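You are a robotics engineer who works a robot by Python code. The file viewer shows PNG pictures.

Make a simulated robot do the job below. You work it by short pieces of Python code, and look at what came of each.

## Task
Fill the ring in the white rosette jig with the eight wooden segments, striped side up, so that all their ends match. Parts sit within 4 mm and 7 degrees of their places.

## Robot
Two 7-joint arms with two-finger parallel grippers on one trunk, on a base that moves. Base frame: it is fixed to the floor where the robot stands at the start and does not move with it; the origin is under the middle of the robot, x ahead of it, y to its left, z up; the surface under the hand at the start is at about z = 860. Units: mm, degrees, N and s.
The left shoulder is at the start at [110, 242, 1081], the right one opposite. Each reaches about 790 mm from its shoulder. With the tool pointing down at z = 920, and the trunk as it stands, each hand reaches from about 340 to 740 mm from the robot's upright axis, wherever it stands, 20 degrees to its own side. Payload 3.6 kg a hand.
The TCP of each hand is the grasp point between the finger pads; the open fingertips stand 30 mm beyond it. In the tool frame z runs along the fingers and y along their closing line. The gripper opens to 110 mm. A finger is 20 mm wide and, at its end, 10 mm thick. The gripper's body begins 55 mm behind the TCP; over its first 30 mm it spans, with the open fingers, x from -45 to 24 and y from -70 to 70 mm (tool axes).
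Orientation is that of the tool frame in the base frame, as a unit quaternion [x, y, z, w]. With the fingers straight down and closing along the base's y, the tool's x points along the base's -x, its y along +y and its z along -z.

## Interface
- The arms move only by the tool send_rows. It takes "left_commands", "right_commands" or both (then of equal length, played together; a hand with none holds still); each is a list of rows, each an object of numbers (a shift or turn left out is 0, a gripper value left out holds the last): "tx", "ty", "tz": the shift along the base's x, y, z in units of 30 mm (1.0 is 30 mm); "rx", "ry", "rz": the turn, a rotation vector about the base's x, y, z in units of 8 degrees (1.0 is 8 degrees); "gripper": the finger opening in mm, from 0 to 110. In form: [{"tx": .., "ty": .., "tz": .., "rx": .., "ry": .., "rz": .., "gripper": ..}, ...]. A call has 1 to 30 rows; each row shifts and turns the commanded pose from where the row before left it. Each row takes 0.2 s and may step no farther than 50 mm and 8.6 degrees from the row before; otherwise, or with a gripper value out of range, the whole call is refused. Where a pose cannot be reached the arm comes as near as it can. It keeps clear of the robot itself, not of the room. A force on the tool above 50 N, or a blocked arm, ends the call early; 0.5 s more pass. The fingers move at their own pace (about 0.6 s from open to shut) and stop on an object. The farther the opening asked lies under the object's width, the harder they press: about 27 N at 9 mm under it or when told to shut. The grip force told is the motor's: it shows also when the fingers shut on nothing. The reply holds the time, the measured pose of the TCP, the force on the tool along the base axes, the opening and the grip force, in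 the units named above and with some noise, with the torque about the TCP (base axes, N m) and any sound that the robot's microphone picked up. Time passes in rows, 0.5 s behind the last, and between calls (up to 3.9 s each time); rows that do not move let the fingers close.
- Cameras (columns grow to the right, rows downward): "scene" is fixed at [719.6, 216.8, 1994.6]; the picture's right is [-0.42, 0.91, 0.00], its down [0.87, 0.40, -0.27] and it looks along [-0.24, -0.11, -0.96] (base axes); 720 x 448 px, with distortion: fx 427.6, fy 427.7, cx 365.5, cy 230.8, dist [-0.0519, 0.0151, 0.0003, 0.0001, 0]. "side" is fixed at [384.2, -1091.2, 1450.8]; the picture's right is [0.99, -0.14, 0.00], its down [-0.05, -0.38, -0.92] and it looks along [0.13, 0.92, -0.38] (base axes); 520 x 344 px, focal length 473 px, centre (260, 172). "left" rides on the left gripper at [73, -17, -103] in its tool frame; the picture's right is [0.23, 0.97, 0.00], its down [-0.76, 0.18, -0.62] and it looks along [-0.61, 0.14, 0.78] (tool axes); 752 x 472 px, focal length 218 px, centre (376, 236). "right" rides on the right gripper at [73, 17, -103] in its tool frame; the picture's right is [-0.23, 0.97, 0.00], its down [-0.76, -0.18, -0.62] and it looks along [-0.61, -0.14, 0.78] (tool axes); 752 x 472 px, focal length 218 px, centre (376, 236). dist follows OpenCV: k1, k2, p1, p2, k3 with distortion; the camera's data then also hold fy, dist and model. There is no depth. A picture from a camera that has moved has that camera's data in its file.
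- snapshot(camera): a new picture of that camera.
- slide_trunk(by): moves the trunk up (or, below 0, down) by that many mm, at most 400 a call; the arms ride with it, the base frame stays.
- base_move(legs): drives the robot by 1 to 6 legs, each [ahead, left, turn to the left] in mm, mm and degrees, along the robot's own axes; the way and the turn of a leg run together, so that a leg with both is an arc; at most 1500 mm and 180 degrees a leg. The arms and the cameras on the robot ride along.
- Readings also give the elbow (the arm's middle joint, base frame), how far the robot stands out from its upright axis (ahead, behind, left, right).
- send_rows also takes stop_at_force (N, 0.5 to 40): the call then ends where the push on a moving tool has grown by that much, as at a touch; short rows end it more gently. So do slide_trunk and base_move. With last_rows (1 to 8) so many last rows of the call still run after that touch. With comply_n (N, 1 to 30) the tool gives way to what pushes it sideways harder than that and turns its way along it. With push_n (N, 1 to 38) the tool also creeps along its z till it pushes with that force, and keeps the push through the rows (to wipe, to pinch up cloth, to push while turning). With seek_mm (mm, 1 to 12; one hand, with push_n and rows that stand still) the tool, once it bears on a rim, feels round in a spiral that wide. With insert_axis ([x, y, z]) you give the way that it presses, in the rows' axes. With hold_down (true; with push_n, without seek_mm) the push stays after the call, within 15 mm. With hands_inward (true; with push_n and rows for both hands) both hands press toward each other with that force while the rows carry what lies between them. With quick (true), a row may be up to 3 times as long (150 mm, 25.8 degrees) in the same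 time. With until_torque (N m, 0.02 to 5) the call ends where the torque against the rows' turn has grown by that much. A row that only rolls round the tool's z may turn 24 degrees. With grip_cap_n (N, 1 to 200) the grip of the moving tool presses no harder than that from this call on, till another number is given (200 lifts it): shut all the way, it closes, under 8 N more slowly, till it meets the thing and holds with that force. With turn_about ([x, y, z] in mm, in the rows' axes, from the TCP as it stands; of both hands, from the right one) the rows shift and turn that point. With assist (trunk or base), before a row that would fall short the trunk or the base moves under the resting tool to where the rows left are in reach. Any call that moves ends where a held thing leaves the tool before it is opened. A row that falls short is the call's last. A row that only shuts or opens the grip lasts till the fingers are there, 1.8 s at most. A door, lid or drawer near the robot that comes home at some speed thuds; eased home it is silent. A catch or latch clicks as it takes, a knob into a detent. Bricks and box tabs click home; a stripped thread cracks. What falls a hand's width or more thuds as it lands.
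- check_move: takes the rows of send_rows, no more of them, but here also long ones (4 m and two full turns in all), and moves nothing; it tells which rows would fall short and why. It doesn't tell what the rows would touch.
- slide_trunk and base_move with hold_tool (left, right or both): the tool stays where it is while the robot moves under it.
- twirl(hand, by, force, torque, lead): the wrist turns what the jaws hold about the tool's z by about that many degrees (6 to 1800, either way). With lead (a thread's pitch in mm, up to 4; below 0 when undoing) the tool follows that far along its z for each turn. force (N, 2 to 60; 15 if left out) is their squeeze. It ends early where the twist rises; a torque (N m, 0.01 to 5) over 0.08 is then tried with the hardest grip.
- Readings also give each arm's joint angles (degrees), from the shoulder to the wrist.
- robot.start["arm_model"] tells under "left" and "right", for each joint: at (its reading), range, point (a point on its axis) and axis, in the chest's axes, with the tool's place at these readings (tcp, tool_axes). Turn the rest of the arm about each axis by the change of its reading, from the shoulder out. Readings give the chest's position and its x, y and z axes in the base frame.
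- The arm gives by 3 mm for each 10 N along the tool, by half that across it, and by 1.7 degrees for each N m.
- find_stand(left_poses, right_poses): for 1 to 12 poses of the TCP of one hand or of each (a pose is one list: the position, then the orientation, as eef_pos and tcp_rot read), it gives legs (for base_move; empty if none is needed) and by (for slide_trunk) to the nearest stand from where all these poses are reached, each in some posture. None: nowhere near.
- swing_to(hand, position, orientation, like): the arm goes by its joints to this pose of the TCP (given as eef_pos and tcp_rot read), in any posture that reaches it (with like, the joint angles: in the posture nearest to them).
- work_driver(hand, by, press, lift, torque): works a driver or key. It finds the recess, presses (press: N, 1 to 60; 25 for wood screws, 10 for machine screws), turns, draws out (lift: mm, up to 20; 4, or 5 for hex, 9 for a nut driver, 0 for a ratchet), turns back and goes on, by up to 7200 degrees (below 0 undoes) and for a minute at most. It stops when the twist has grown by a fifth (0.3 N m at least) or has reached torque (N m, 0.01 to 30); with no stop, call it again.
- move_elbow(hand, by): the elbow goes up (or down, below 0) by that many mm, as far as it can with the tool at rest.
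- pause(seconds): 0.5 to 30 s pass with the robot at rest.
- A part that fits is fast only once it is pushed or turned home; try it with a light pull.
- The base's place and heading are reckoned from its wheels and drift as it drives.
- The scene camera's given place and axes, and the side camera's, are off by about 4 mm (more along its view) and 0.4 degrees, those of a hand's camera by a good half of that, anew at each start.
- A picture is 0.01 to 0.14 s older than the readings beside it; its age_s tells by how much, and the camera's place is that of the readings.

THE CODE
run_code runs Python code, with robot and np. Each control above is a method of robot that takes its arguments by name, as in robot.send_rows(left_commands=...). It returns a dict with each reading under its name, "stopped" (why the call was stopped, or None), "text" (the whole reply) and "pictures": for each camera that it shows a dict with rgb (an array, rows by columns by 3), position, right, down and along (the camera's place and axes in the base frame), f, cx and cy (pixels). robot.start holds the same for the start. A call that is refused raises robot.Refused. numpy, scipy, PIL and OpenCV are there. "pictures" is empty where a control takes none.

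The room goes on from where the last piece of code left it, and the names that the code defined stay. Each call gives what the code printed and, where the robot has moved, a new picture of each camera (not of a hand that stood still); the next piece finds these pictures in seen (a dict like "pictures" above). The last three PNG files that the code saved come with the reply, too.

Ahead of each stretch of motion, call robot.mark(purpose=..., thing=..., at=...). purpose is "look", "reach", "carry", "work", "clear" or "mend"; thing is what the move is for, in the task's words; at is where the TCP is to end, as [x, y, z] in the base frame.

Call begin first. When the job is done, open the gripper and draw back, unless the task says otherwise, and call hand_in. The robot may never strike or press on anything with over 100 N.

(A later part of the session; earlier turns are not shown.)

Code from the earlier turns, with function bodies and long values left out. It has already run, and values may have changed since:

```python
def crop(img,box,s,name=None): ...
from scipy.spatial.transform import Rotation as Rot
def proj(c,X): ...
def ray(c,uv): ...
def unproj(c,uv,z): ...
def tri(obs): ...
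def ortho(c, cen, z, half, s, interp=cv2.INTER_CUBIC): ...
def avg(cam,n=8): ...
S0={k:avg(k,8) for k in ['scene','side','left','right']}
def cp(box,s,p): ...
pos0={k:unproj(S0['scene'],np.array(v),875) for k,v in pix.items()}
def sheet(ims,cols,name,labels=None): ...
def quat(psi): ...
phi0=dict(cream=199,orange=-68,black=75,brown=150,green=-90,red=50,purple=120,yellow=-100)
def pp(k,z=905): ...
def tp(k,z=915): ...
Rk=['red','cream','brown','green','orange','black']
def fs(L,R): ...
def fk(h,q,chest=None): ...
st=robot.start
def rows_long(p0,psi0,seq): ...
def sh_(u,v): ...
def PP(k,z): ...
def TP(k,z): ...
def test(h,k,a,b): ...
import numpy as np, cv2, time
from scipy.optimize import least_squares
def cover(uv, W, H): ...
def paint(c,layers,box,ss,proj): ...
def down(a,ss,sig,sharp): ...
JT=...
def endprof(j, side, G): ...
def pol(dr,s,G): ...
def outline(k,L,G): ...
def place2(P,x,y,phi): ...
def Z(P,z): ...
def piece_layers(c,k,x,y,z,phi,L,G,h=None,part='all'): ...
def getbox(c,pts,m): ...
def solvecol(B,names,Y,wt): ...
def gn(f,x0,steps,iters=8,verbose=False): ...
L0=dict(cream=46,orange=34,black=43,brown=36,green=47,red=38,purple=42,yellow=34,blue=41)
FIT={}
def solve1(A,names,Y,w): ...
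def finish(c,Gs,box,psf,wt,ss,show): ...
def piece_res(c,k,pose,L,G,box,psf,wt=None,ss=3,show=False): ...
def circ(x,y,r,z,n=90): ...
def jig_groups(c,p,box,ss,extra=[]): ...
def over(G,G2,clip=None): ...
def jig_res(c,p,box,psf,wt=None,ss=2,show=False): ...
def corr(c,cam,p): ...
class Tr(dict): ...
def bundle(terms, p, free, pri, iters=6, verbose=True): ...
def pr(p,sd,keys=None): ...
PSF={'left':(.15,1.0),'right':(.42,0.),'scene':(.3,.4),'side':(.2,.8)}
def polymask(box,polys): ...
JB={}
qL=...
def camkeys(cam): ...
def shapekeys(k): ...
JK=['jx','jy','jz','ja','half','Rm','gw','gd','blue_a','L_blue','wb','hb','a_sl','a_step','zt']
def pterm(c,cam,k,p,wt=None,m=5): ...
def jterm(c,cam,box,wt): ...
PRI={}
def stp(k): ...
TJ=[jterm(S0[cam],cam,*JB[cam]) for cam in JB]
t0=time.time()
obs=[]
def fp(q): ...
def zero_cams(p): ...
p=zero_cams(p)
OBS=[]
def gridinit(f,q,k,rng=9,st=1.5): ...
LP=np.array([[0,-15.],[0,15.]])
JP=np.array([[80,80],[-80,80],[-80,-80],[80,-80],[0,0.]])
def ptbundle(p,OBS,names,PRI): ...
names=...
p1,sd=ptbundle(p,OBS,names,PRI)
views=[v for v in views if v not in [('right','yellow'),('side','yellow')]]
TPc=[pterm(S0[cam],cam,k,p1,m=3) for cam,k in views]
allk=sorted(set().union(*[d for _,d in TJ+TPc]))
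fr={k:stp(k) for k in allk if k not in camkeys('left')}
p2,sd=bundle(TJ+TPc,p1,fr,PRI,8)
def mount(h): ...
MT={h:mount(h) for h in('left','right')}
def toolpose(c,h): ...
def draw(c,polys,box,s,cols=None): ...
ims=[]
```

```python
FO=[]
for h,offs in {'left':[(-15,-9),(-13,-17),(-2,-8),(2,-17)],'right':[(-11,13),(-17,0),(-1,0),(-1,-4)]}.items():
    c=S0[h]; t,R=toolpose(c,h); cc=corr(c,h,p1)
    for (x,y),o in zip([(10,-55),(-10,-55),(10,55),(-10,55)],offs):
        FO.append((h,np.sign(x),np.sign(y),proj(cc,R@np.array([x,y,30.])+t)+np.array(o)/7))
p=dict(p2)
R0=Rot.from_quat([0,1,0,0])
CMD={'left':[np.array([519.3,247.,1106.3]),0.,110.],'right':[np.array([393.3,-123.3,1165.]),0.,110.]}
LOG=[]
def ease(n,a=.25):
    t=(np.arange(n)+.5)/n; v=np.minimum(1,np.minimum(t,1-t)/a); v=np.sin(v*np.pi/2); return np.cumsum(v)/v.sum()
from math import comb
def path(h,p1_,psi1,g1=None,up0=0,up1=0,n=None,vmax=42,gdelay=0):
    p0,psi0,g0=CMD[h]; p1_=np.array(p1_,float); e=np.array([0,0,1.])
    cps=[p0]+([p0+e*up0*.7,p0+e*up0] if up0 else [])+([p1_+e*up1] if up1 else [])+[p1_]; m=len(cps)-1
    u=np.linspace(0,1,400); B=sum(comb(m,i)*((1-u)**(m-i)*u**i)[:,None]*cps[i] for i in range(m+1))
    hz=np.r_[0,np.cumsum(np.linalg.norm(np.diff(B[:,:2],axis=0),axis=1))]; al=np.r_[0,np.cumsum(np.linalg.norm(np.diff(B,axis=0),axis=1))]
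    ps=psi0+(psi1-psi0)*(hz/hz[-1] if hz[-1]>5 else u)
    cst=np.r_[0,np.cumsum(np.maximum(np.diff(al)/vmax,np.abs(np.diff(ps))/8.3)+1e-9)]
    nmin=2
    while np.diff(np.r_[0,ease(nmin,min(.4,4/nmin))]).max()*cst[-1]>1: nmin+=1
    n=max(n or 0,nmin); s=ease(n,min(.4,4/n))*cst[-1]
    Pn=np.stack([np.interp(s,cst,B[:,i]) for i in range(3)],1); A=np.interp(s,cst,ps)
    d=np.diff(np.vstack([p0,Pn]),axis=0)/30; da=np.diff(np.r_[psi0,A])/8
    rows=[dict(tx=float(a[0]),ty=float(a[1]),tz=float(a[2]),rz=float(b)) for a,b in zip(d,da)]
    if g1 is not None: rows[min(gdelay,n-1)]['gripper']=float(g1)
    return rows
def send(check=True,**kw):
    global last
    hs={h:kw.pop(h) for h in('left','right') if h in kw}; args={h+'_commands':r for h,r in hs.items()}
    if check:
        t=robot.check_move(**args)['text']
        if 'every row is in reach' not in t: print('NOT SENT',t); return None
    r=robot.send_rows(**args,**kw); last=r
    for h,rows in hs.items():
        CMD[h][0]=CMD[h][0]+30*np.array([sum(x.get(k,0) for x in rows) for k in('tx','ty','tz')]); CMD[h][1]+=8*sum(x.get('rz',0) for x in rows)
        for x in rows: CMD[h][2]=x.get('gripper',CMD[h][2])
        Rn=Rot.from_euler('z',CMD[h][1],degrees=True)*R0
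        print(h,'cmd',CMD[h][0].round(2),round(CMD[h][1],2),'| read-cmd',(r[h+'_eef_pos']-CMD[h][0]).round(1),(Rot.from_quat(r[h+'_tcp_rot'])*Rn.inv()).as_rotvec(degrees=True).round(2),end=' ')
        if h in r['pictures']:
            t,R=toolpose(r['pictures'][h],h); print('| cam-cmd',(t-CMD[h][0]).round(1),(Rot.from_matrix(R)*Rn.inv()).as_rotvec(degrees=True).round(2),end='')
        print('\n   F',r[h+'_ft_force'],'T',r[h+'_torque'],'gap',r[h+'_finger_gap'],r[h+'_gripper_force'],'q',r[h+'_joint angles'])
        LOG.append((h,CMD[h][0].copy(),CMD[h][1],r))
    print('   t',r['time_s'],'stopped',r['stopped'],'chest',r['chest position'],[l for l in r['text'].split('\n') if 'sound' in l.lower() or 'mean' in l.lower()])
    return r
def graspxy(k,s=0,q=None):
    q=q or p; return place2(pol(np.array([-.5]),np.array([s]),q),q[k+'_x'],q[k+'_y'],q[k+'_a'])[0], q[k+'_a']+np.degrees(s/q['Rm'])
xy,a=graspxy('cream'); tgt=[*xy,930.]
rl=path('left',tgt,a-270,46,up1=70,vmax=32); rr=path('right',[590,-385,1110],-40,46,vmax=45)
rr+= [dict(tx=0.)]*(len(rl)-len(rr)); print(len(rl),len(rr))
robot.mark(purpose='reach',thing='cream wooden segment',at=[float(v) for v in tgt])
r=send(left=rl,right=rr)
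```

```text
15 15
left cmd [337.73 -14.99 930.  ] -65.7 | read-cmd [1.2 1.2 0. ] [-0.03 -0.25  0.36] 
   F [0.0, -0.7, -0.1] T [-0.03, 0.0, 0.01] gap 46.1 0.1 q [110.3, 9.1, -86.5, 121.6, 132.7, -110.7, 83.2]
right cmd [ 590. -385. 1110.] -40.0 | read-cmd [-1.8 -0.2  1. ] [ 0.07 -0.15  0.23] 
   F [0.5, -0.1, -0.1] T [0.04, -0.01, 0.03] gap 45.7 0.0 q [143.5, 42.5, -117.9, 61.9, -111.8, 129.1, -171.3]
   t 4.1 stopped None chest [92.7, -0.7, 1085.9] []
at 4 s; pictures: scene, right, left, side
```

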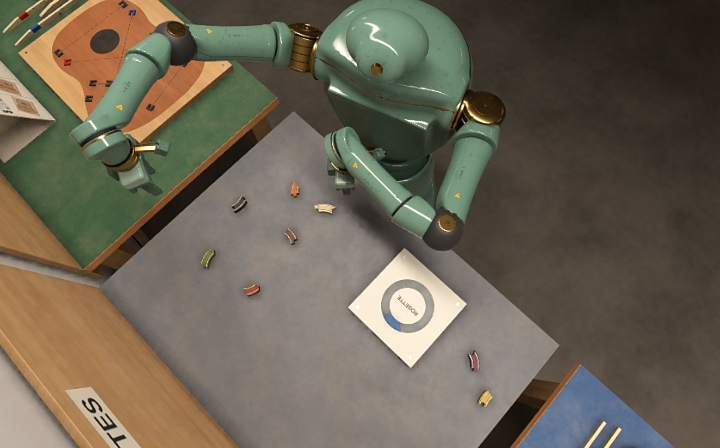

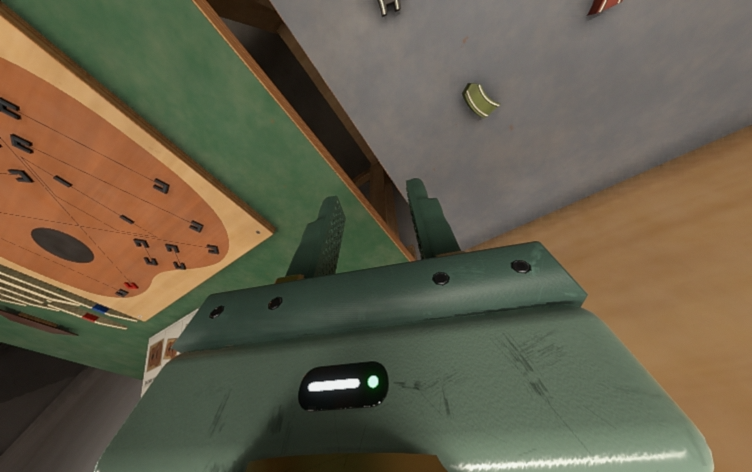

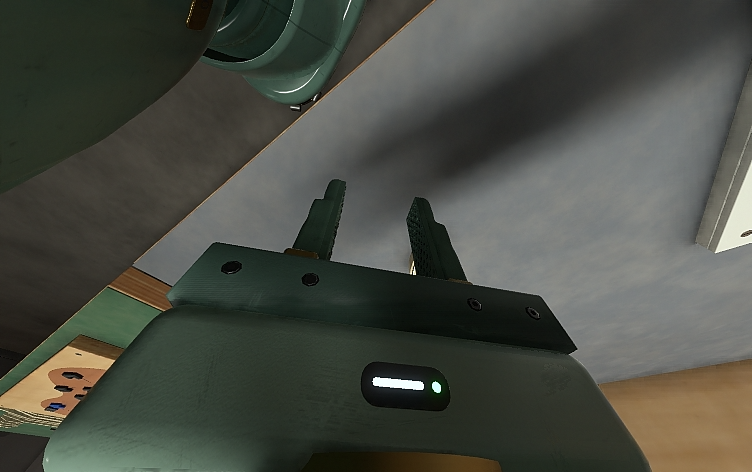

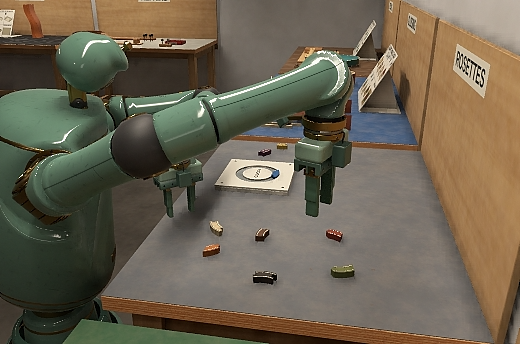

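```python
print(last['text']); print(last.keys(), last['pictures'].keys())
S1={k:avg(k,6) for k in ['scene','side','left','right']}
for h in('left','right'): print(h,toolpose(S1[h],h)[0]-CMD[h][0],toolpose(seen[h],h)[0]-CMD[h][0])
X=unproj(corr(S1['scene'],'scene',p),np.array([324.,208]),873); print(X)
old=dict(p); p['cream_x'],p['cream_y']=X[:2]
f,_=pterm(S1['scene'],'scene','cream',p); p=gridinit(f,p,'cream',6,1.5)
ims=[]
for k in phi0:
    T=[pterm(S1[cam],cam,k,p,m=3) for cam in('scene','side') if (cam,k)!=('side','yellow')]
    q,sd=bundle(T,p,{k+s:.1 for s in('_x','_y','_a')},{},12,False); pr(q,sd); print('   moved',[round(q[k+s]-old[k+s],1) for s in('_x','_y','_a')])
    if k=='cream': p=q; ims=[cv2.resize(f(p,True),(900,300),interpolation=cv2.INTER_NEAREST) for f,_ in T]
sheet(ims,1,'a.png')
```

```text
time_s: 4.1
left_eef_pos: [338.9, -13.8, 930.0]
left_tcp_rot: [0.54, 0.842, 0.001, 0.002]
left_ft_force: [0.0, -0.7, -0.1]
left_torque: [-0.03, 0.0, 0.01]
left_finger_gap: 46.1
left_gripper_force: 0.1
left_joint angles: [110.3, 9.1, -86.5, 121.6, 132.7, -110.7, 83.2]
left_elbow: [421.6, 262.9, 1114.5]
right_eef_pos: [588.2, -385.2, 1111.0]
right_tcp_rot: [0.34, 0.94, 0.001, 0.001]
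right_ft_force: [0.5, -0.1, -0.1]
right_torque: [0.04, -0.01, 0.03]
right_finger_gap: 45.7
right_gripper_force: 0.0
right_joint angles: [143.5, 42.5, -117.9, 61.9, -111.8, 129.1, -171.3]
right_elbow: [311.2, -433.9, 1220.8]
left joints allow a turn about the tool's z of: [290.0, -150.0]
right joints allow a turn about the tool's z of: [360.0, 0.0]
trunk travel left (down, up): [-199.0, 564.0]
robot x, y, heading: [-0.9, 1.2, -0.1]
stands out: [644.0, 272.0, 326.0, 506.0]
chest position: [92.7, -0.7, 1085.9]
chest axes: [[0.9673, 0.0, -0.2536], [0.0, 1.0, 0.0002], [0.2536, -0.0002, 0.9673]]
dict_keys(['stopped', 'text', 'time_s', 'left_eef_pos', 'left_tcp_rot', 'left_ft_force', 'left_torque', 'left_finger_gap', 'left_gripper_force', 'left_joint angles', 'left_elbow', 'right_eef_pos', 'right_tcp_rot', 'right_ft_force', 'right_torque', 'right_finger_gap', 'right_gripper_force', 'right_joint angles', 'right_elbow', "left joints allow a turn about the tool's z of", "right joints allow a turn about the tool's z of", 'trunk travel left (down, up)', 'robot x, y, heading', 'stands out', 'chest position', 'chest axes', 'pictures']) dict_keys([])
left [ 1.91691256 -0.2130962   0.91425365] [ 1.91691256 -0.2130962   0.91425365]
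right [-3.01579084  0.8592726   0.12151952] [-3.01579084  0.8592726   0.12151952]
[423.48597441 -45.70106778 873.        ]
cream_x=421.01±0.10; cream_y=-45.97±0.17; cream_a=200.48±0.31
   moved [np.float64(83.7), np.float64(-30.8), np.float64(-3.8)]
orange_x=408.13±0.10; orange_y=-146.91±0.09; orange_a=-68.31±0.34
   moved [np.float64(0.2), np.float64(0.2), np.float64(0.4)]
black_x=511.26±0.08; black_y=-268.19±0.08; black_a=73.57±0.20
   moved [np.float64(0.1), np.float64(0.1), np.float64(-0.0)]
brown_x=530.90±0.08; brown_y=-93.81±0.12; brown_a=151.26±0.22
   moved [np.float64(-0.2), np.float64(0.1), np.float64(0.2)]
green_x=682.01±0.11; green_y=-274.18±0.06; green_a=-91.10±0.22
   moved [np.float64(-0.0), np.float64(-0.1), np.float64(-0.3)]
red_x=708.76±0.13; red_y=-119.76±0.16; red_a=48.51±0.45
   moved [np.float64(0.1), np.float64(0.0), np.float64(-0.7)]
purple_x=629.11±0.14; purple_y=482.68±0.12; purple_a=121.12±0.30
   moved [np.float64(0.1), np.float64(-0.1), np.float64(-0.2)]
yellow_x=700.15±0.14; yellow_y=538.38±0.11; yellow_a=-105.23±0.45
   moved [np.float64(0.0), np.float64(-0.0), np.float64(-0.0)]
at 4 s; pictures: a.png
```

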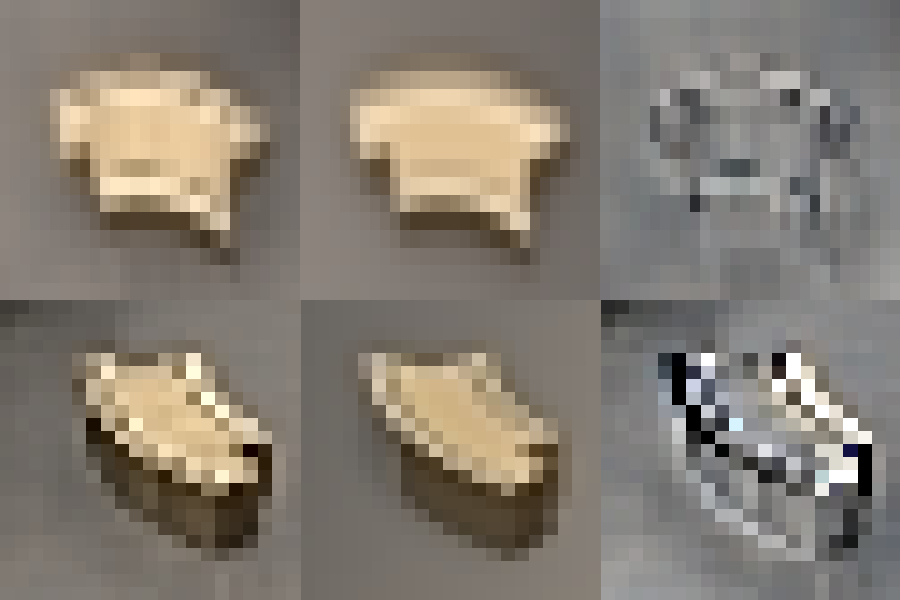

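```python
xy,a=graspxy('cream'); tgt=[*xy,925.]
robot.mark(purpose='reach',thing='cream wooden segment',at=[float(v) for v in tgt])
r=send(left=path('left',tgt,a-270,vmax=25))
def fkpose(r,h):
    return fk(h,r[h+'_joint angles'],(np.array(r['chest position']),np.array(r['chest axes'])))[:2]
def look(h,n=4):
    c=avg(h,n); t,R=toolpose(c,h); Rn=Rot.from_euler('z',CMD[h][1],degrees=True)*R0; tf,Rf=fkpose(last,h)
    c['h']=h; c['cmd']=(CMD[h][0].copy(),CMD[h][1]); c['r']=last
    print('   cam-cmd',(t-CMD[h][0]).round(1),(Rot.from_matrix(R)*Rn.inv()).as_rotvec(degrees=True).round(2),'fk-cmd',(tf-CMD[h][0]).round(1),(Rot.from_matrix(Rf)*Rn.inv()).as_rotvec(degrees=True).round(2))
    return c
V={}
c=V['cream_pre']=look('left')
crop(c['rgb'],(290,120,470,270),6,'a.png')
```

```text
left cmd [421.48 -45.79 925.  ] -69.52 | read-cmd [-1.7 -1.1  0.3] [0.   0.   0.29] 
   F [-0.3, 0.5, -0.3] T [-0.02, 0.0, -0.02] gap 46.1 0.0 q [105.9, 5.5, -84.8, 102.0, 131.4, -116.8, 66.5]
   t 6.4 stopped None chest [92.9, -0.7, 1085.5] []
   cam-cmd [-1.4  0.8 -0.3] [ 0.   -0.02  0.2 ] fk-cmd [-1.  -0.1  1. ] [ 0.11 -0.02  0.26]
at 6 s; pictures: scene, left, side, a.png
```

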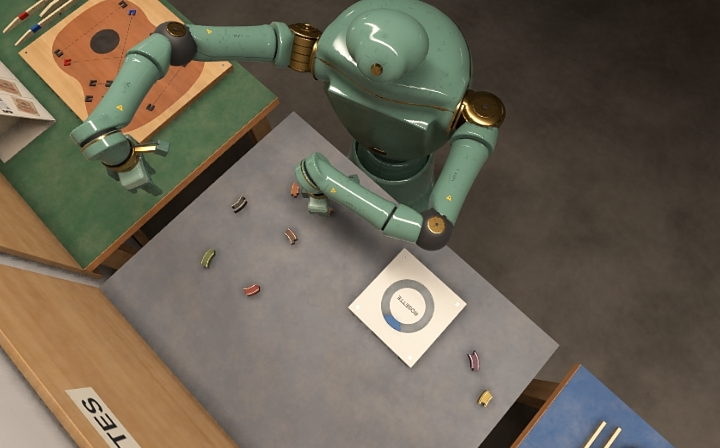

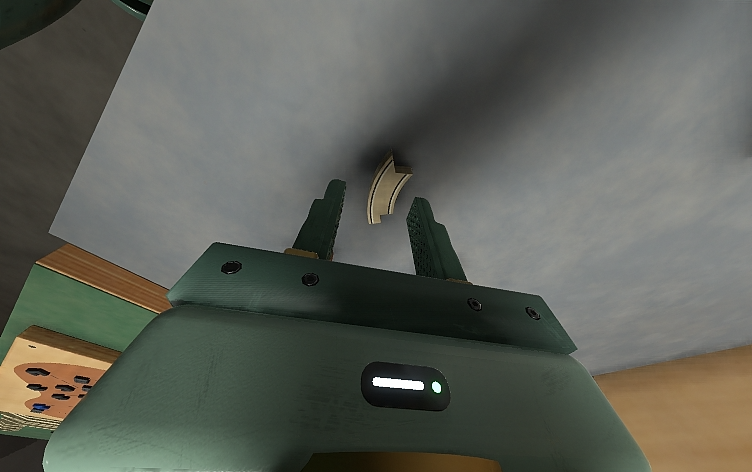

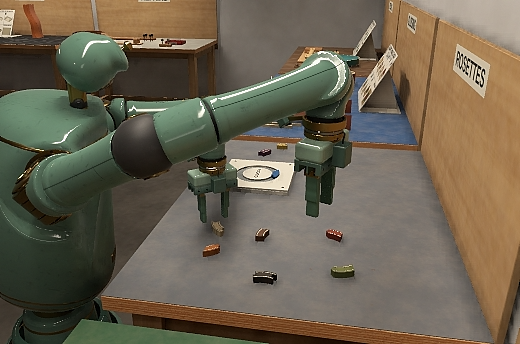

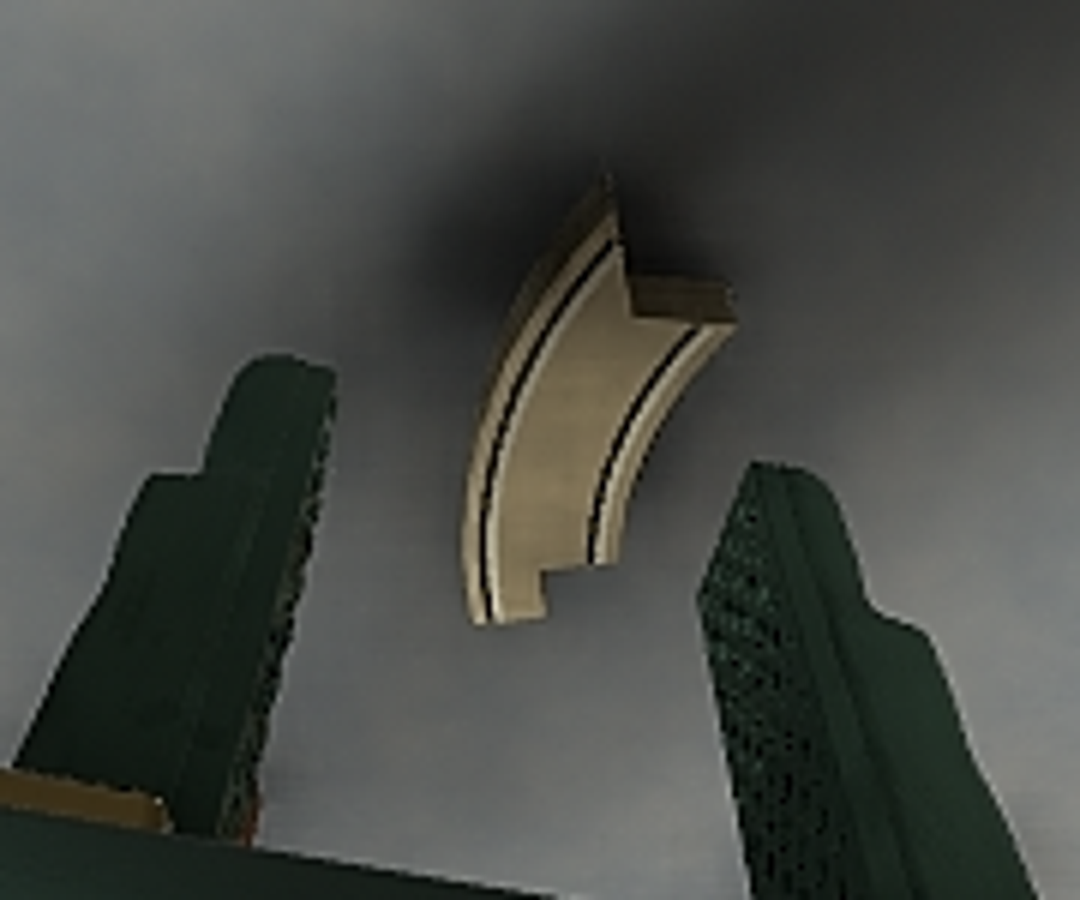

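```python
def fused(c,h,r):
    t,R=toolpose(c,h); tf,Rf=fkpose(r,h)
    T=(t+np.array(r[h+'_eef_pos'])+tf-[0,-.3,.7])/3
    return T,Rot.concatenate([Rot.from_matrix(R),Rot.from_quat(r[h+'_tcp_rot']),Rot.from_matrix(Rf)]).mean().as_matrix()
def camat(c,h,t,R):
    d=dict(c); d['position']=t+R@MT[h][0]; d['right'],d['down'],d['along']=(R@MT[h][1]).T; d['T']=t; d['R']=R; return d
def look(h,n=4):
    c=avg(h,n); t,R=fused(c,h,last); Rn=Rot.from_euler('z',CMD[h][1],degrees=True)*R0
    c['h']=h; c['cmd']=(CMD[h][0].copy(),CMD[h][1]); c['r']=last; c['gap']=last[h+'_finger_gap']
    print('   fused-cmd',(t-CMD[h][0]).round(1),(Rot.from_matrix(R)*Rn.inv()).as_rotvec(degrees=True).round(2))
    return camat(c,h,t,R)
c=V['cream_pre']=look('left',8)
FO2=[(h,sx,sy,109.9,uv) for h,sx,sy,uv in FO]+[('left',sx,sy,46.1,cp((290,120),6,u)) for sx,sy,u in [(1,-1,(337,368)),(1,1,(750,461)),(-1,1,(697,595))]]
def toolcam(c,h,q): return corr(camat(c,h,np.zeros(3),np.eye(3)),h,q)
def piece_res(c,k,pose,L,G,box,psf,wt=None,ss=3,show=False):
    x,y,z,phi=pose
    lay,top=piece_layers(c,k,x,y,z,phi,L,G)
    Gs=paint(c,lay,box,ss,proj); bg=Gs['bg']; H,W=bg.shape
    ft=paint(c,[(Z(top,z-G['h']),'f')],box,ss,proj)['f']; sc=np.sqrt(max(ft.sum(),1)/(L*20))
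    U,V_=np.meshgrid(np.linspace(-1,1,W,dtype=np.float32),np.linspace(-1,1,H,dtype=np.float32))
    Gs['u']=bg*U;Gs['v']=bg*V_;Gs['a1']=bg*cv2.GaussianBlur(ft,(0,0),5*sc)
    if sc/ss>.8:
        for n in('bg',k+'_top'):
            Gs[n+'uu']=Gs[n]*U*U;Gs[n+'uv']=Gs[n]*U*V_;Gs[n+'vv']=Gs[n]*V_*V_
        for n in(k+'_top',k+'_wh','a1'): Gs[n+'u']=Gs[n]*U;Gs[n+'v']=Gs[n]*V_
    return finish(c,Gs,box,psf,wt,ss,show)
def fingerpolys(c,h,q,gap,m=1.2):
    ct=toolcam(c,h,q); out=[]
    for s in(-1,1):
        for z0,z1,th in((30+m,10,10),(14,-55,18)):
            P=np.array([[x,s*y,z] for x in(-10-m,10+m) for y in(gap/2-m*.6,gap/2+th+m) for z in(z0,z1)])
            out.append(cv2.convexHull(proj(ct,P).astype(np.float32))[:,0])
    body=np.array([[212,238],[545,292],[582,350],[660,472],[30,472],[160,300]],float)
    if h=='right': body[:,0]=752-body[:,0]
    return out+[body]
def handmask(c,q,m=1.2): return polymask((0,0,752,472),fingerpolys(c,c['h'],q,c['gap'],m))
OBS=[(cam,(camat(c_,cam,*fused(c_,cam,st)) if cam in MT else c_),('cream0' if k=='cream' else k),lp,uv,s) for cam,c_,k,lp,uv,s in OBS]
for o in OBS:
    if o[0] in MT: o[1]['id']='s0'+o[0]
for s in('_x','_y','_a'): p['cream0'+s]=old['cream'+s]
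p.update(fw=9.7,fg=.3); PRI.update(fw=(10,.4),fg=(0,.6),half=(110,.3))
def shifted(c,q):
    if 'id' not in c: return c
    i=c['id']; d=np.array([q.get(f'{i}_d{j}',0) for j in range(6)])
    return camat(c,'left' if 'left' in i else c.get('h','right'),c['T']+d[:3],Rot.from_rotvec(np.radians(d[3:])).as_matrix()@c['R'])
def ptbundle(p,OBS,names,PRI):
    p=dict(p); PRI=dict(PRI); names=list(names)
    for i in sorted({o[1]['id'] for o in OBS if 'id' in o[1]}):
        for j in range(6): n=f'{i}_d{j}'; p.setdefault(n,0.); PRI[n]=(0,.35 if j<3 else .06); names.append(n)
    def res(x,parts=False):
        q={**p,**dict(zip(names,x))}; R=[]; cache={}
        for cam,c,k,lp,uv,s in OBS:
            if k.startswith('jig'): u=k[3:]; X=Z(place2(lp*q['half']/110,q['jx'+u],q['jy'+u],q['ja'+u]),q['jz'])
            else: X=Z(place2(lp,q[k+'_x'],q[k+'_y'],q[k+'_a']),q['zt']+q['h'])
            key=c.get('id',cam)
            if key not in cache: cache[key]=corr(shifted(c,q),cam,q)
            R.append(((proj(cache[key],X)-uv)/s).ravel())
        tc={h:toolcam(S0[h],h,q) for h in MT}
        R.append(np.concatenate([(proj(tc[h],[sx*q['fw'],sy*(g/2+q['fg']),30])-uv)/.5 for h,sx,sy,g,uv in FO2]))
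        if parts: return R
        return np.concatenate(R+[[(q[k]-PRI[k][0])/PRI[k][1] for k in names if k in PRI]])
    s=least_squares(res,[p[k] for k in names],x_scale='jac',max_nfev=15)
    print([round(float(np.sqrt(np.mean(r*r))),1) for r in res(s.x,True)])
    sd=dict(zip(names,np.sqrt(np.diag(np.linalg.inv(s.jac.T@s.jac)))))
    return {**p,**dict(zip(names,s.x))},{k:v for k,v in sd.items() if '_d' not in k}
def addobs(c,cam,k,p,wt=None,name=None,grid=0,extra=[],m=5):
    q=dict(p)
    if grid: q=gridinit(pterm(c,cam,k,q,wt,m=m+2)[0],q,k,grid,1.5)
    T=pterm(c,cam,k,q,wt,m=m); fr={k+s:.05 for s in('_x','_y','_a')}
    q,sd=bundle([T],q,fr,{},15,False)
    if extra: fr.update({e:stp(e) for e in extra}); q,sd=bundle([T],q,fr,PRI,12)
    pr(q,sd)
    if name: c['id']=name
    OBS.append((cam,c,k,LP,proj(corr(c,cam,q),Z(place2(LP,q[k+'_x'],q[k+'_y'],q[k+'_a']),q['zt']+q['h'])),.25))
    im=T[0](q,True); return q,cv2.resize(im,(1200,500),interpolation=cv2.INTER_NEAREST)
q,im=addobs(c,'left','cream',p,handmask(c,p),'left_cream_pre',3,['L_cream','w','s1','s2','sw','a_v','a_step','g','left_sig','left_shp'])
ims=[im]
for cam in('scene','side'): ims.append(addobs(S1[cam],cam,'cream',p,grid=3,m=3)[1])
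c2=V['r1']=look('right',6); addobs(c2,'right','green',p,None,'right_1',3,['L_green','w','a_v','a_sl'])
names=[k for cam in PSF for k in camkeys(cam)]+['jx','jy','jz','ja','half','zt','fw','fg']+[k+s for k in list(phi0)+['cream0'] for s in('_x','_y','_a')]
p,sd=ptbundle(p,OBS,names,PRI); pr(p,sd)
sheet(ims,1,'a.png')
```

```text
fused-cmd [-1.3 -0.   0.1] [ 0.04 -0.01  0.25]
it 11 rms [5.2]
cream_x=425.57±0.02; cream_y=-47.32±0.03; cream_a=197.38±0.05; L_cream=46.29±0.07; w=10.75±0.02; s1=-7.20±0.03; s2=7.88±0.03; sw=-0.08±0.03; a_v=3.70±0.06; a_step=4.09±0.06; g=0.87±0.16; left_sig=0.27±0.02; left_shp=1.73±0.20
cream_x=420.70±0.11; cream_y=-45.89±0.18; cream_a=199.98±0.34
cream_x=423.09±0.07; cream_y=-46.38±0.16; cream_a=199.10±0.26
   fused-cmd [-1.1 -0.3  0.4] [ 0.14 -0.08  0.17]
it 2 rms [2.4]
green_x=680.42±0.07; green_y=-275.37±0.02; green_a=-91.11±0.08; L_green=47.46±0.13; w=10.75±0.06; a_v=3.68±0.10; a_sl=5.34±0.16
[0.1, 0.4, 0.5, 1.0, 0.9, 0.5, 0.3, 0.3, 0.4, 0.6, 0.5, 0.5, 0.6, 0.6, 0.4, 0.3, 0.2, 0.5, 0.7, 0.9, 0.2, 0.4, 0.3, 0.7, 0.4, 0.3, 0.6, 0.6, 0.4, 1.0, 2.4, 0.6, 0.5, 0.7]
left_t0=-0.80±0.25; left_t1=0.42±0.32; left_t2=-1.18±0.77; left_r0=0.08±0.10; left_r1=-0.17±0.08; left_r2=-0.12±0.07; right_t0=1.52±0.27; right_t1=0.44±0.30; right_t2=-0.15±0.69; right_r0=-0.19±0.08; right_r1=0.06±0.08; right_r2=0.17±0.06; scene_t0=1.43±2.27; scene_t1=-1.31±2.35; scene_t2=-3.40±1.14; scene_r0=-0.09±0.12; scene_r1=-0.05±0.11; scene_r2=-0.04±0.06; side_t0=0.49±1.33; side_t1=1.25±1.14; side_t2=4.28±1.47; side_r0=-0.10±0.04; side_r1=0.09±0.06; side_r2=-0.08±0.06; jx=573.56±0.56; jy=269.16±0.39; jz=877.19±0.83; ja=-18.54±0.07; half=110.04±0.14; zt=860.29±0.82; fw=9.57±0.12; fg=0.66±0.23; cream_x=424.61±0.40; cream_y=-46.69±0.41; cream_a=197.63±0.50; orange_x=409.36±0.42; orange_y=-146.92±0.38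; orange_a=-68.57±0.73; black_x=512.35±0.50; black_y=-268.02±0.47; black_a=73.76±0.82; brown_x=532.20±0.45; brown_y=-93.91±0.34; brown_a=150.98±0.52; green_x=682.94±0.57; green_y=-274.27±0.49; green_a=-90.80±0.44; red_x=709.65±0.59; red_y=-119.94±0.45; red_a=49.01±0.60; purple_x=630.16±0.77; purple_y=481.53±0.70; purple_a=121.09±0.59; yellow_x=701.36±0.88; yellow_y=536.92±0.83; yellow_a=-105.09±1.26; cream0_x=338.84±0.40; cream0_y=-15.21±0.35; cream0_a=204.42±0.57
at 6 s; pictures: a.png
```

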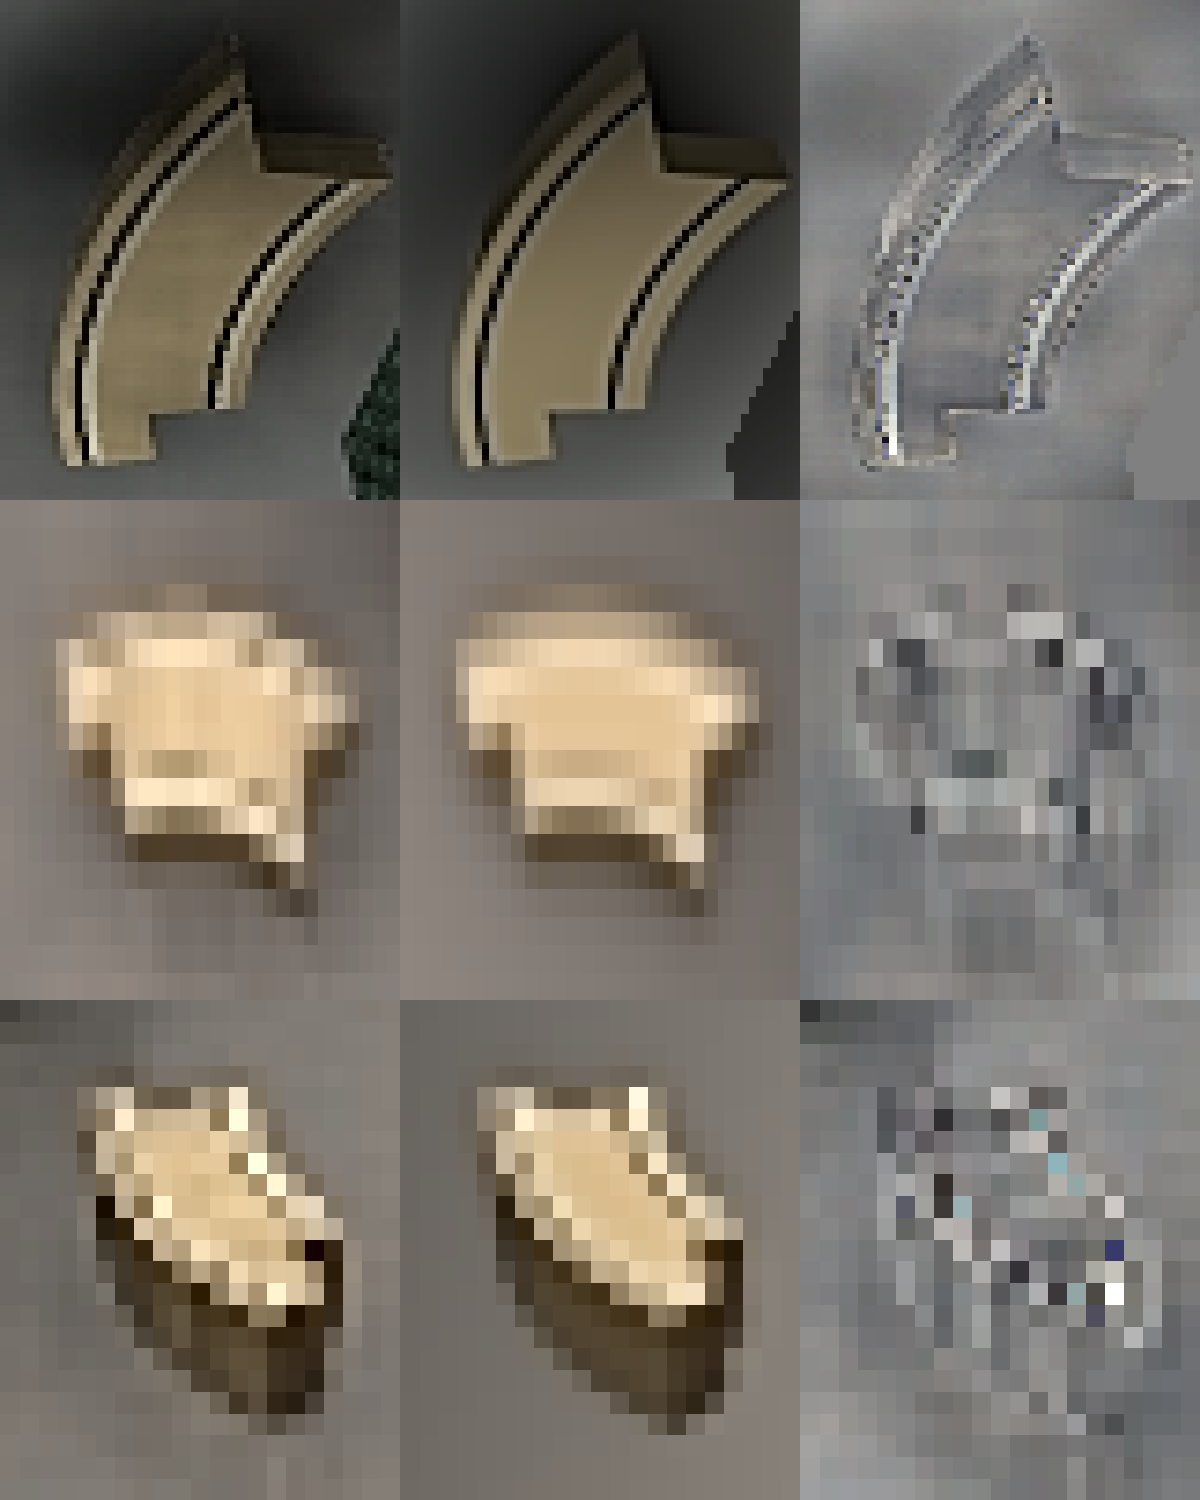

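```python
OBS=[o for o in OBS if o[2]!='cream']
S2={k:avg(k,6) for k in ['scene','side']}
p.update(sw=.75,s1=-8.05,s2=7.0,g=.8,w=10.75,a_v=3.65,a_step=4.05,a_sl=5.3,left_sig=.15)
c=V['cream_pre']
q,im=addobs(c,'left','cream',p,handmask(c,p),'left_cream_pre',0,['L_cream','w','s1','s2','a_v','a_step','g','left_sig','left_shp'],m=7)
ims=[im]
for cam in('scene','side'): ims.append(addobs(S2[cam],cam,'cream',p,grid=3,m=3)[1])
p,sd=ptbundle(p,OBS,names,PRI); pr(p,sd,camkeys('left')+['jx','jy','jz','zt','fw','fg','cream_x','cream_y','cream_a'])
sheet(ims[:1],1,'a.png')
```

```text
it 9 rms [6.7]
cream_x=426.25±0.02; cream_y=-47.52±0.04; cream_a=197.41±0.06; L_cream=45.94±0.09; w=10.65±0.03; s1=-6.81±0.03; s2=8.12±0.03; a_v=3.55±0.07; a_step=4.05±0.07; g=0.87±0.19; left_sig=0.15±0.04; left_shp=0.95±0.20
cream_x=428.13±0.61; cream_y=-64.22±0.84; cream_a=197.70±1.88
cream_x=427.91±0.13; cream_y=-47.72±0.34; cream_a=197.61±0.48
[0.6, 0.5, 0.3, 1.2, 0.9, 0.5, 0.4, 0.5, 0.5, 1.2, 0.9, 1.3, 1.2, 0.3, 0.7, 0.5, 0.2, 0.9, 0.5, 1.3, 0.2, 0.2, 0.3, 0.7, 0.4, 0.7, 0.7, 0.6, 0.6, 0.4, 1.9, 7.2, 4.3, 1.2]
left_t0=-0.82±0.24; left_t1=-0.15±0.31; left_t2=3.98±0.75; left_r0=0.05±0.10; left_r1=-0.18±0.08; left_r2=0.10±0.07; jx=576.62±0.57; jy=272.32±0.39; jz=869.85±0.83; zt=852.66±0.81; fw=9.23±0.11; fg=-0.79±0.23; cream_x=429.12±0.39; cream_y=-54.30±0.41; cream_a=197.15±0.51
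at 6 s; pictures: a.png
```

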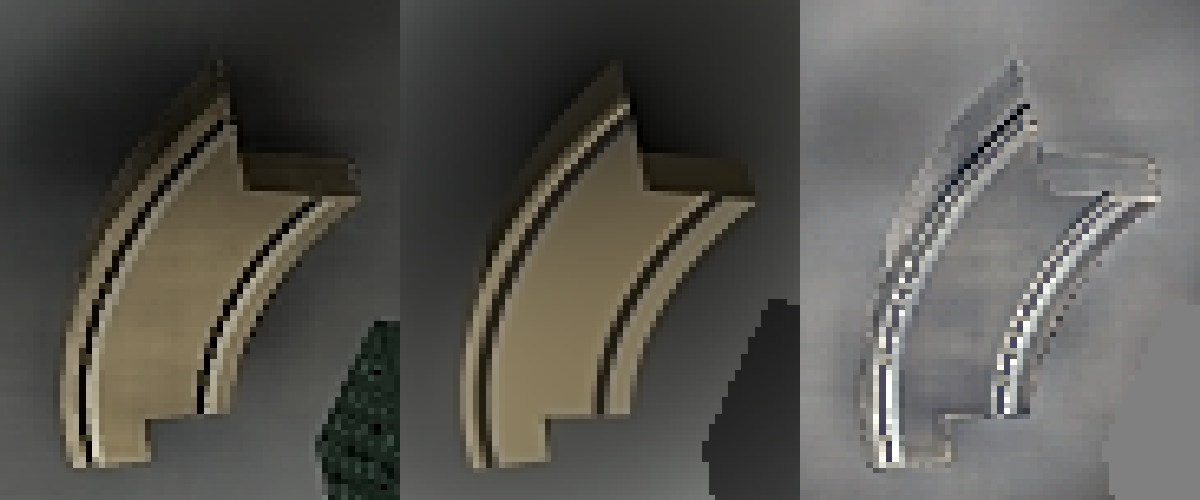

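```python
OBS=[o for o in OBS if not(o[2]=='cream' and o[0]=='scene')]
p,sd=ptbundle(p,OBS,names,PRI); pr(p,sd,camkeys('left')+['jx','jy','jz','zt','fw','fg','cream_x','cream_y','cream_a'])
# radial brightness profile across the top face
cc=corr(shifted(c,p),'left',p)
rr_=np.arange(-13,13.1,.5); prof=[]
for r_ in rr_:
    P_=Z(place2(pol(np.full(60,r_),np.linspace(-14,14,60),p),p['cream_x'],p['cream_y'],p['cream_a']),p['zt']+p['h'])
    uv=proj(cc,P_).astype(np.float32); prof.append(cv2.remap(c['rgb'][...,1].astype(np.float32),uv[None,:,0],uv[None,:,1],cv2.INTER_CUBIC).mean())
print([(float(a),int(b)) for a,b in zip(rr_,prof)])
```

```text
[0.2, 0.2, 0.2, 0.8, 0.9, 0.4, 0.3, 0.3, 0.3, 0.2, 0.5, 0.5, 0.8, 0.5, 0.4, 0.3, 0.2, 0.4, 0.7, 0.8, 0.3, 0.3, 0.4, 0.6, 0.4, 0.2, 0.4, 0.6, 0.4, 0.3, 0.3, 0.3, 0.6]
left_t0=-0.73±0.25; left_t1=0.79±0.33; left_t2=-0.96±0.81; left_r0=0.20±0.10; left_r1=-0.14±0.08; left_r2=-0.06±0.07; jx=572.74±0.60; jy=269.89±0.40; jz=876.21±0.89; zt=859.16±0.88; fw=9.55±0.12; fg=0.63±0.24; cream_x=426.76±0.43; cream_y=-47.78±0.51; cream_a=197.36±0.52
[(-13.0, 58), (-12.5, 58), (-12.0, 53), (-11.5, 39), (-11.0, 56), (-10.5, 105), (-10.0, 120), (-9.5, 106), (-9.0, 117), (-8.5, 156), (-8.0, 162), (-7.5, 80), (-7.0, 4), (-6.5, 42), (-6.0, 115), (-5.5, 127), (-5.0, 113), (-4.5, 110), (-4.0, 110), (-3.5, 110), (-3.0, 109), (-2.5, 108), (-2.0, 109), (-1.5, 109), (-1.0, 109), (-0.5, 110), (0.0, 110), (0.5, 109), (1.0, 109), (1.5, 109), (2.0, 109), (2.5, 109), (3.0, 109), (3.5, 108), (4.0, 108), (4.5, 108), (5.0, 107), (5.5, 102), (6.0, 111), (6.5, 140), (7.0, 148), (7.5, 83), (8.0, 10), (8.5, 40), (9.0, 111), (9.5, 128), (10.0, 121), (10.5, 97), (11.0, 59), (11.5, 50), (12.0, 56), (12.5, 59), (13.0, 58)]
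at 6 s; pictures: none, as the robot has not moved
```

```python
def piece_layers(c,k,x,y,z,phi,L,G,h=None,part='all'):
    h=G['h'] if h is None else h
    faces,band=outline(k,L,G); F=[place2(f,x,y,phi) for f in faces]; cp=c['position'][:2]; lay=[]
    order=np.argsort([-np.linalg.norm(f.mean(0)-cp) for f in F])
    for i in order:
        f=F[i]; d=np.diff(f,axis=0); nrm=np.c_[d[:,1],-d[:,0]]; vis=((cp-f[:-1])*nrm).sum(1)>0
        if vis.any():
            j=np.where(vis)[0]; ff=f[j[0]:j[-1]+2]; lay.append((np.vstack([Z(ff,z),Z(ff[::-1],z-h)]),f'{k}_s{i}'))
    top=np.vstack([f[:-1] for f in F]); tl=[(Z(top,z),k+'_top')]
    if k!='blue':
        for s in (G['s1'],G['s2']):
            tl.append((Z(place2(band(s+G['sw'],s+G['sw']+1.1),x,y,phi),z),k+'_dk'))
            tl.append((Z(place2(band(s-G['sw'],s+G['sw']),x,y,phi),z),k+'_wh'))
    return lay+tl,top
p.update(sw=.6,s1=-8.12,s2=6.92)
q,sd=bundle([pterm(shifted(c,p),'left','cream',p,handmask(c,p),7)],p,{k:stp(k) for k in['cream_x','cream_y','cream_a','L_cream','w','h','s1','s2','sw','a_v','a_step','g','left_sig','left_shp']},PRI,12); pr(q,sd)
def grasp(h,k,s=0,dz=7.5):
    xy,a=graspxy(k,s); psi=a+90; psi+=180*round((CMD[h][1]-psi)/180); tgt=[*xy,p['zt']+30+dz]
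    robot.mark(purpose='reach',thing=k+' wooden segment',at=[float(v) for v in tgt])
    rows=path(h,tgt,psi,up1=12,vmax=9)+[dict(gripper=14.),dict(tz=0.)]
    return send(**{h:rows})
r=grasp('left','cream')
c=V['cream_g']=look('left',6)
crop(c['rgb'],(290,120,470,270),6,'a.png')
```

```text
it 3 rms [4.0]
cream_x=426.62±0.05; cream_y=-47.60±0.07; cream_a=197.23±0.03; L_cream=46.05±0.07; w=10.71±0.02; h=14.74±0.16; s1=-8.09±0.03; s2=6.93±0.02; sw=0.59±0.02; a_v=3.66±0.05; a_step=4.09±0.04; g=0.80±0.13; left_sig=-0.02±20.00; left_shp=0.81±0.08
left cmd [427.24 -47.64 896.66] -72.64 | read-cmd [-0.7  1.6 -0.4] [-0.34  0.11  0.2 ] 
   F [-0.3, 0.6, -0.2] T [-0.02, 0.02, 0.0] gap 22.0 21.4 q [101.4, 5.4, -85.4, 101.0, 126.4, -116.1, 61.7]
   t 8.5 stopped None chest [92.9, -0.7, 1085.5] ['left_mean force: [0.01, -0.47, 0.47]', 'right_mean force: [0.18, -0.33, 0.12]']
   fused-cmd [-1.1  1.1 -0.3] [-0.29  0.12  0.22]
at 9 s; pictures: scene, left, side, a.png
```

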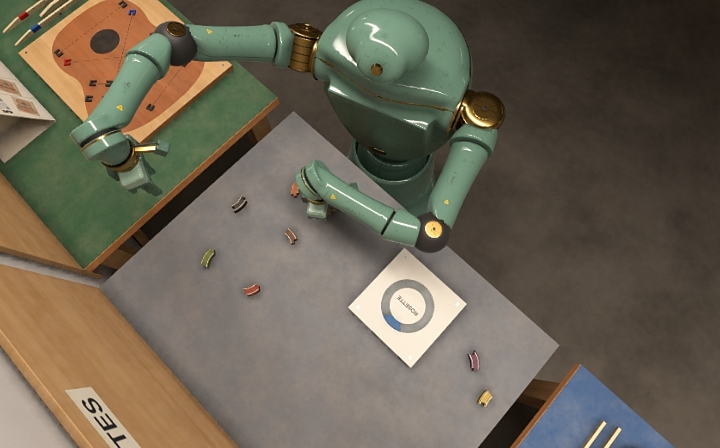

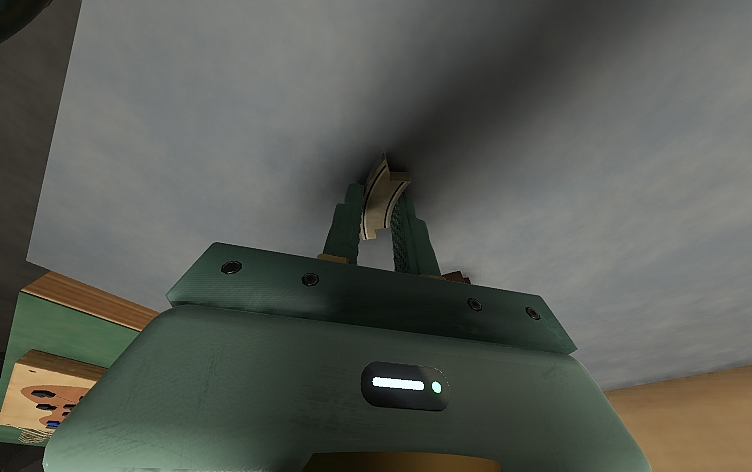

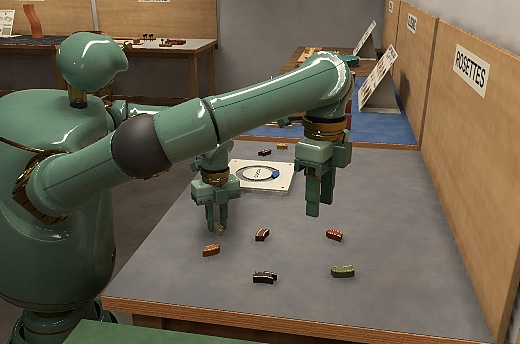

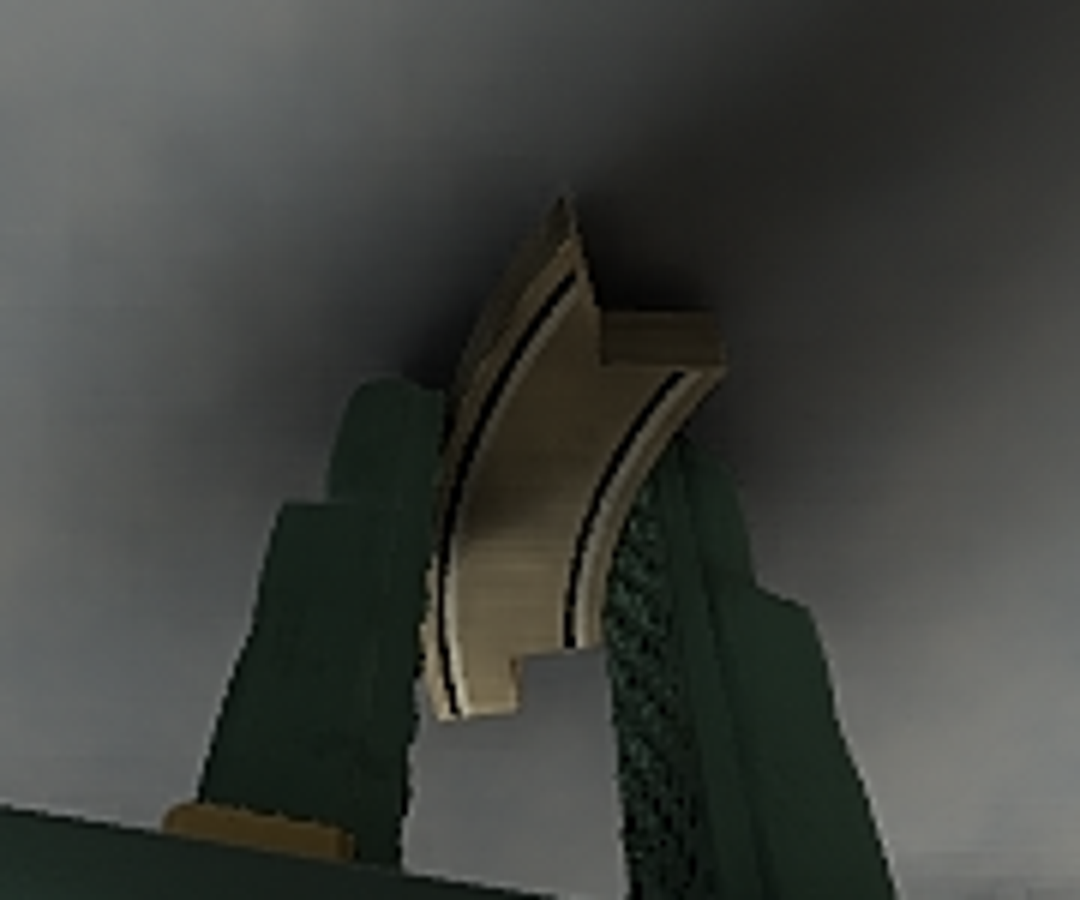

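```python
p.update(L_red=37.05,L_cream=46.05,L_brown=37.95,L_yellow=31.15,L_purple=40.1,L_green=47.9,L_orange=32.0,L_black=40.0,L_blue=43.6,Rm=58.05,w=10.72,h=14.5,wb=10.7,gw=11.15,left_sig=.1,left_shp=.85)
ORDER=['red','cream','brown','yellow','purple','green','orange','black']
def targets(p):
    g=(2*np.pi*p['Rm']-sum(p['L_'+k] for k in L0))/9; s=p['L_blue']/2; out={}
    for k in ORDER: s+=g+p['L_'+k]/2; out[k]=np.degrees(s/p['Rm']); s+=p['L_'+k]/2
    return out,g
TG,gap=targets(p); print(TG,gap)
def carry(h,k,psi_near,clear=6,s=0,dz=7.5,up0=80,up1=70):
    a=p['ja']+TG[k]+np.degrees(s/p['Rm']); r_=p['Rm']-.5; psi=a+90; psi+=180*round((psi_near-psi)/180)
    tgt=[p['jx']+r_*np.cos(np.radians(a)),p['jy']+r_*np.sin(np.radians(a)),p['jz']+30+dz+clear]
    robot.mark(purpose='carry',thing=k+' wooden segment',at=[float(tgt[0]),float(tgt[1]),float(tgt[2]-clear-5)])
    rows=path(h,tgt,psi,up0=up0,up1=up1,vmax=36)+[dict(tz=0.)]*2; print(len(rows),'rows')
    return send(**{h:rows})
r=carry('left','cream',-206)
c=V['cream_pp']=look('left',8)
crop(c['rgb'],(200,0,620,270),3.5,'a.png')
```

```text
{'red': np.float64(40.78138085755711), 'cream': np.float64(82.7718457789131), 'brown': np.float64(125.20646402982788), 'yellow': np.float64(160.28787715804737), 'purple': np.float64(196.4303232402128), 'green': np.float64(240.8389562891666), 'orange': np.float64(281.25020937209143), 'black': np.float64(317.7627832288892)} 0.9932118979749968
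22 rows
left cmd [597.8  321.69 919.71] -205.82 | read-cmd [-1.  -0.7  0.7] [ 0.06 -0.25  0.16] 
   F [0.2, -0.2, 0.7] T [0.02, -0.03, 0.02] gap 22.0 21.6 q [86.4, 43.4, -54.3, 81.7, 127.8, -141.8, -119.4]
   t 13.0 stopped None chest [91.3, -0.7, 1084.5] ['left_mean force: [0.01, -0.24, -0.34]', 'right_mean force: [0.08, -0.12, -0.39]']
   fused-cmd [-1.1 -0.4 -0.1] [ 0.05 -0.2   0.12]
at 13 s; pictures: scene, left, side, a.png
```

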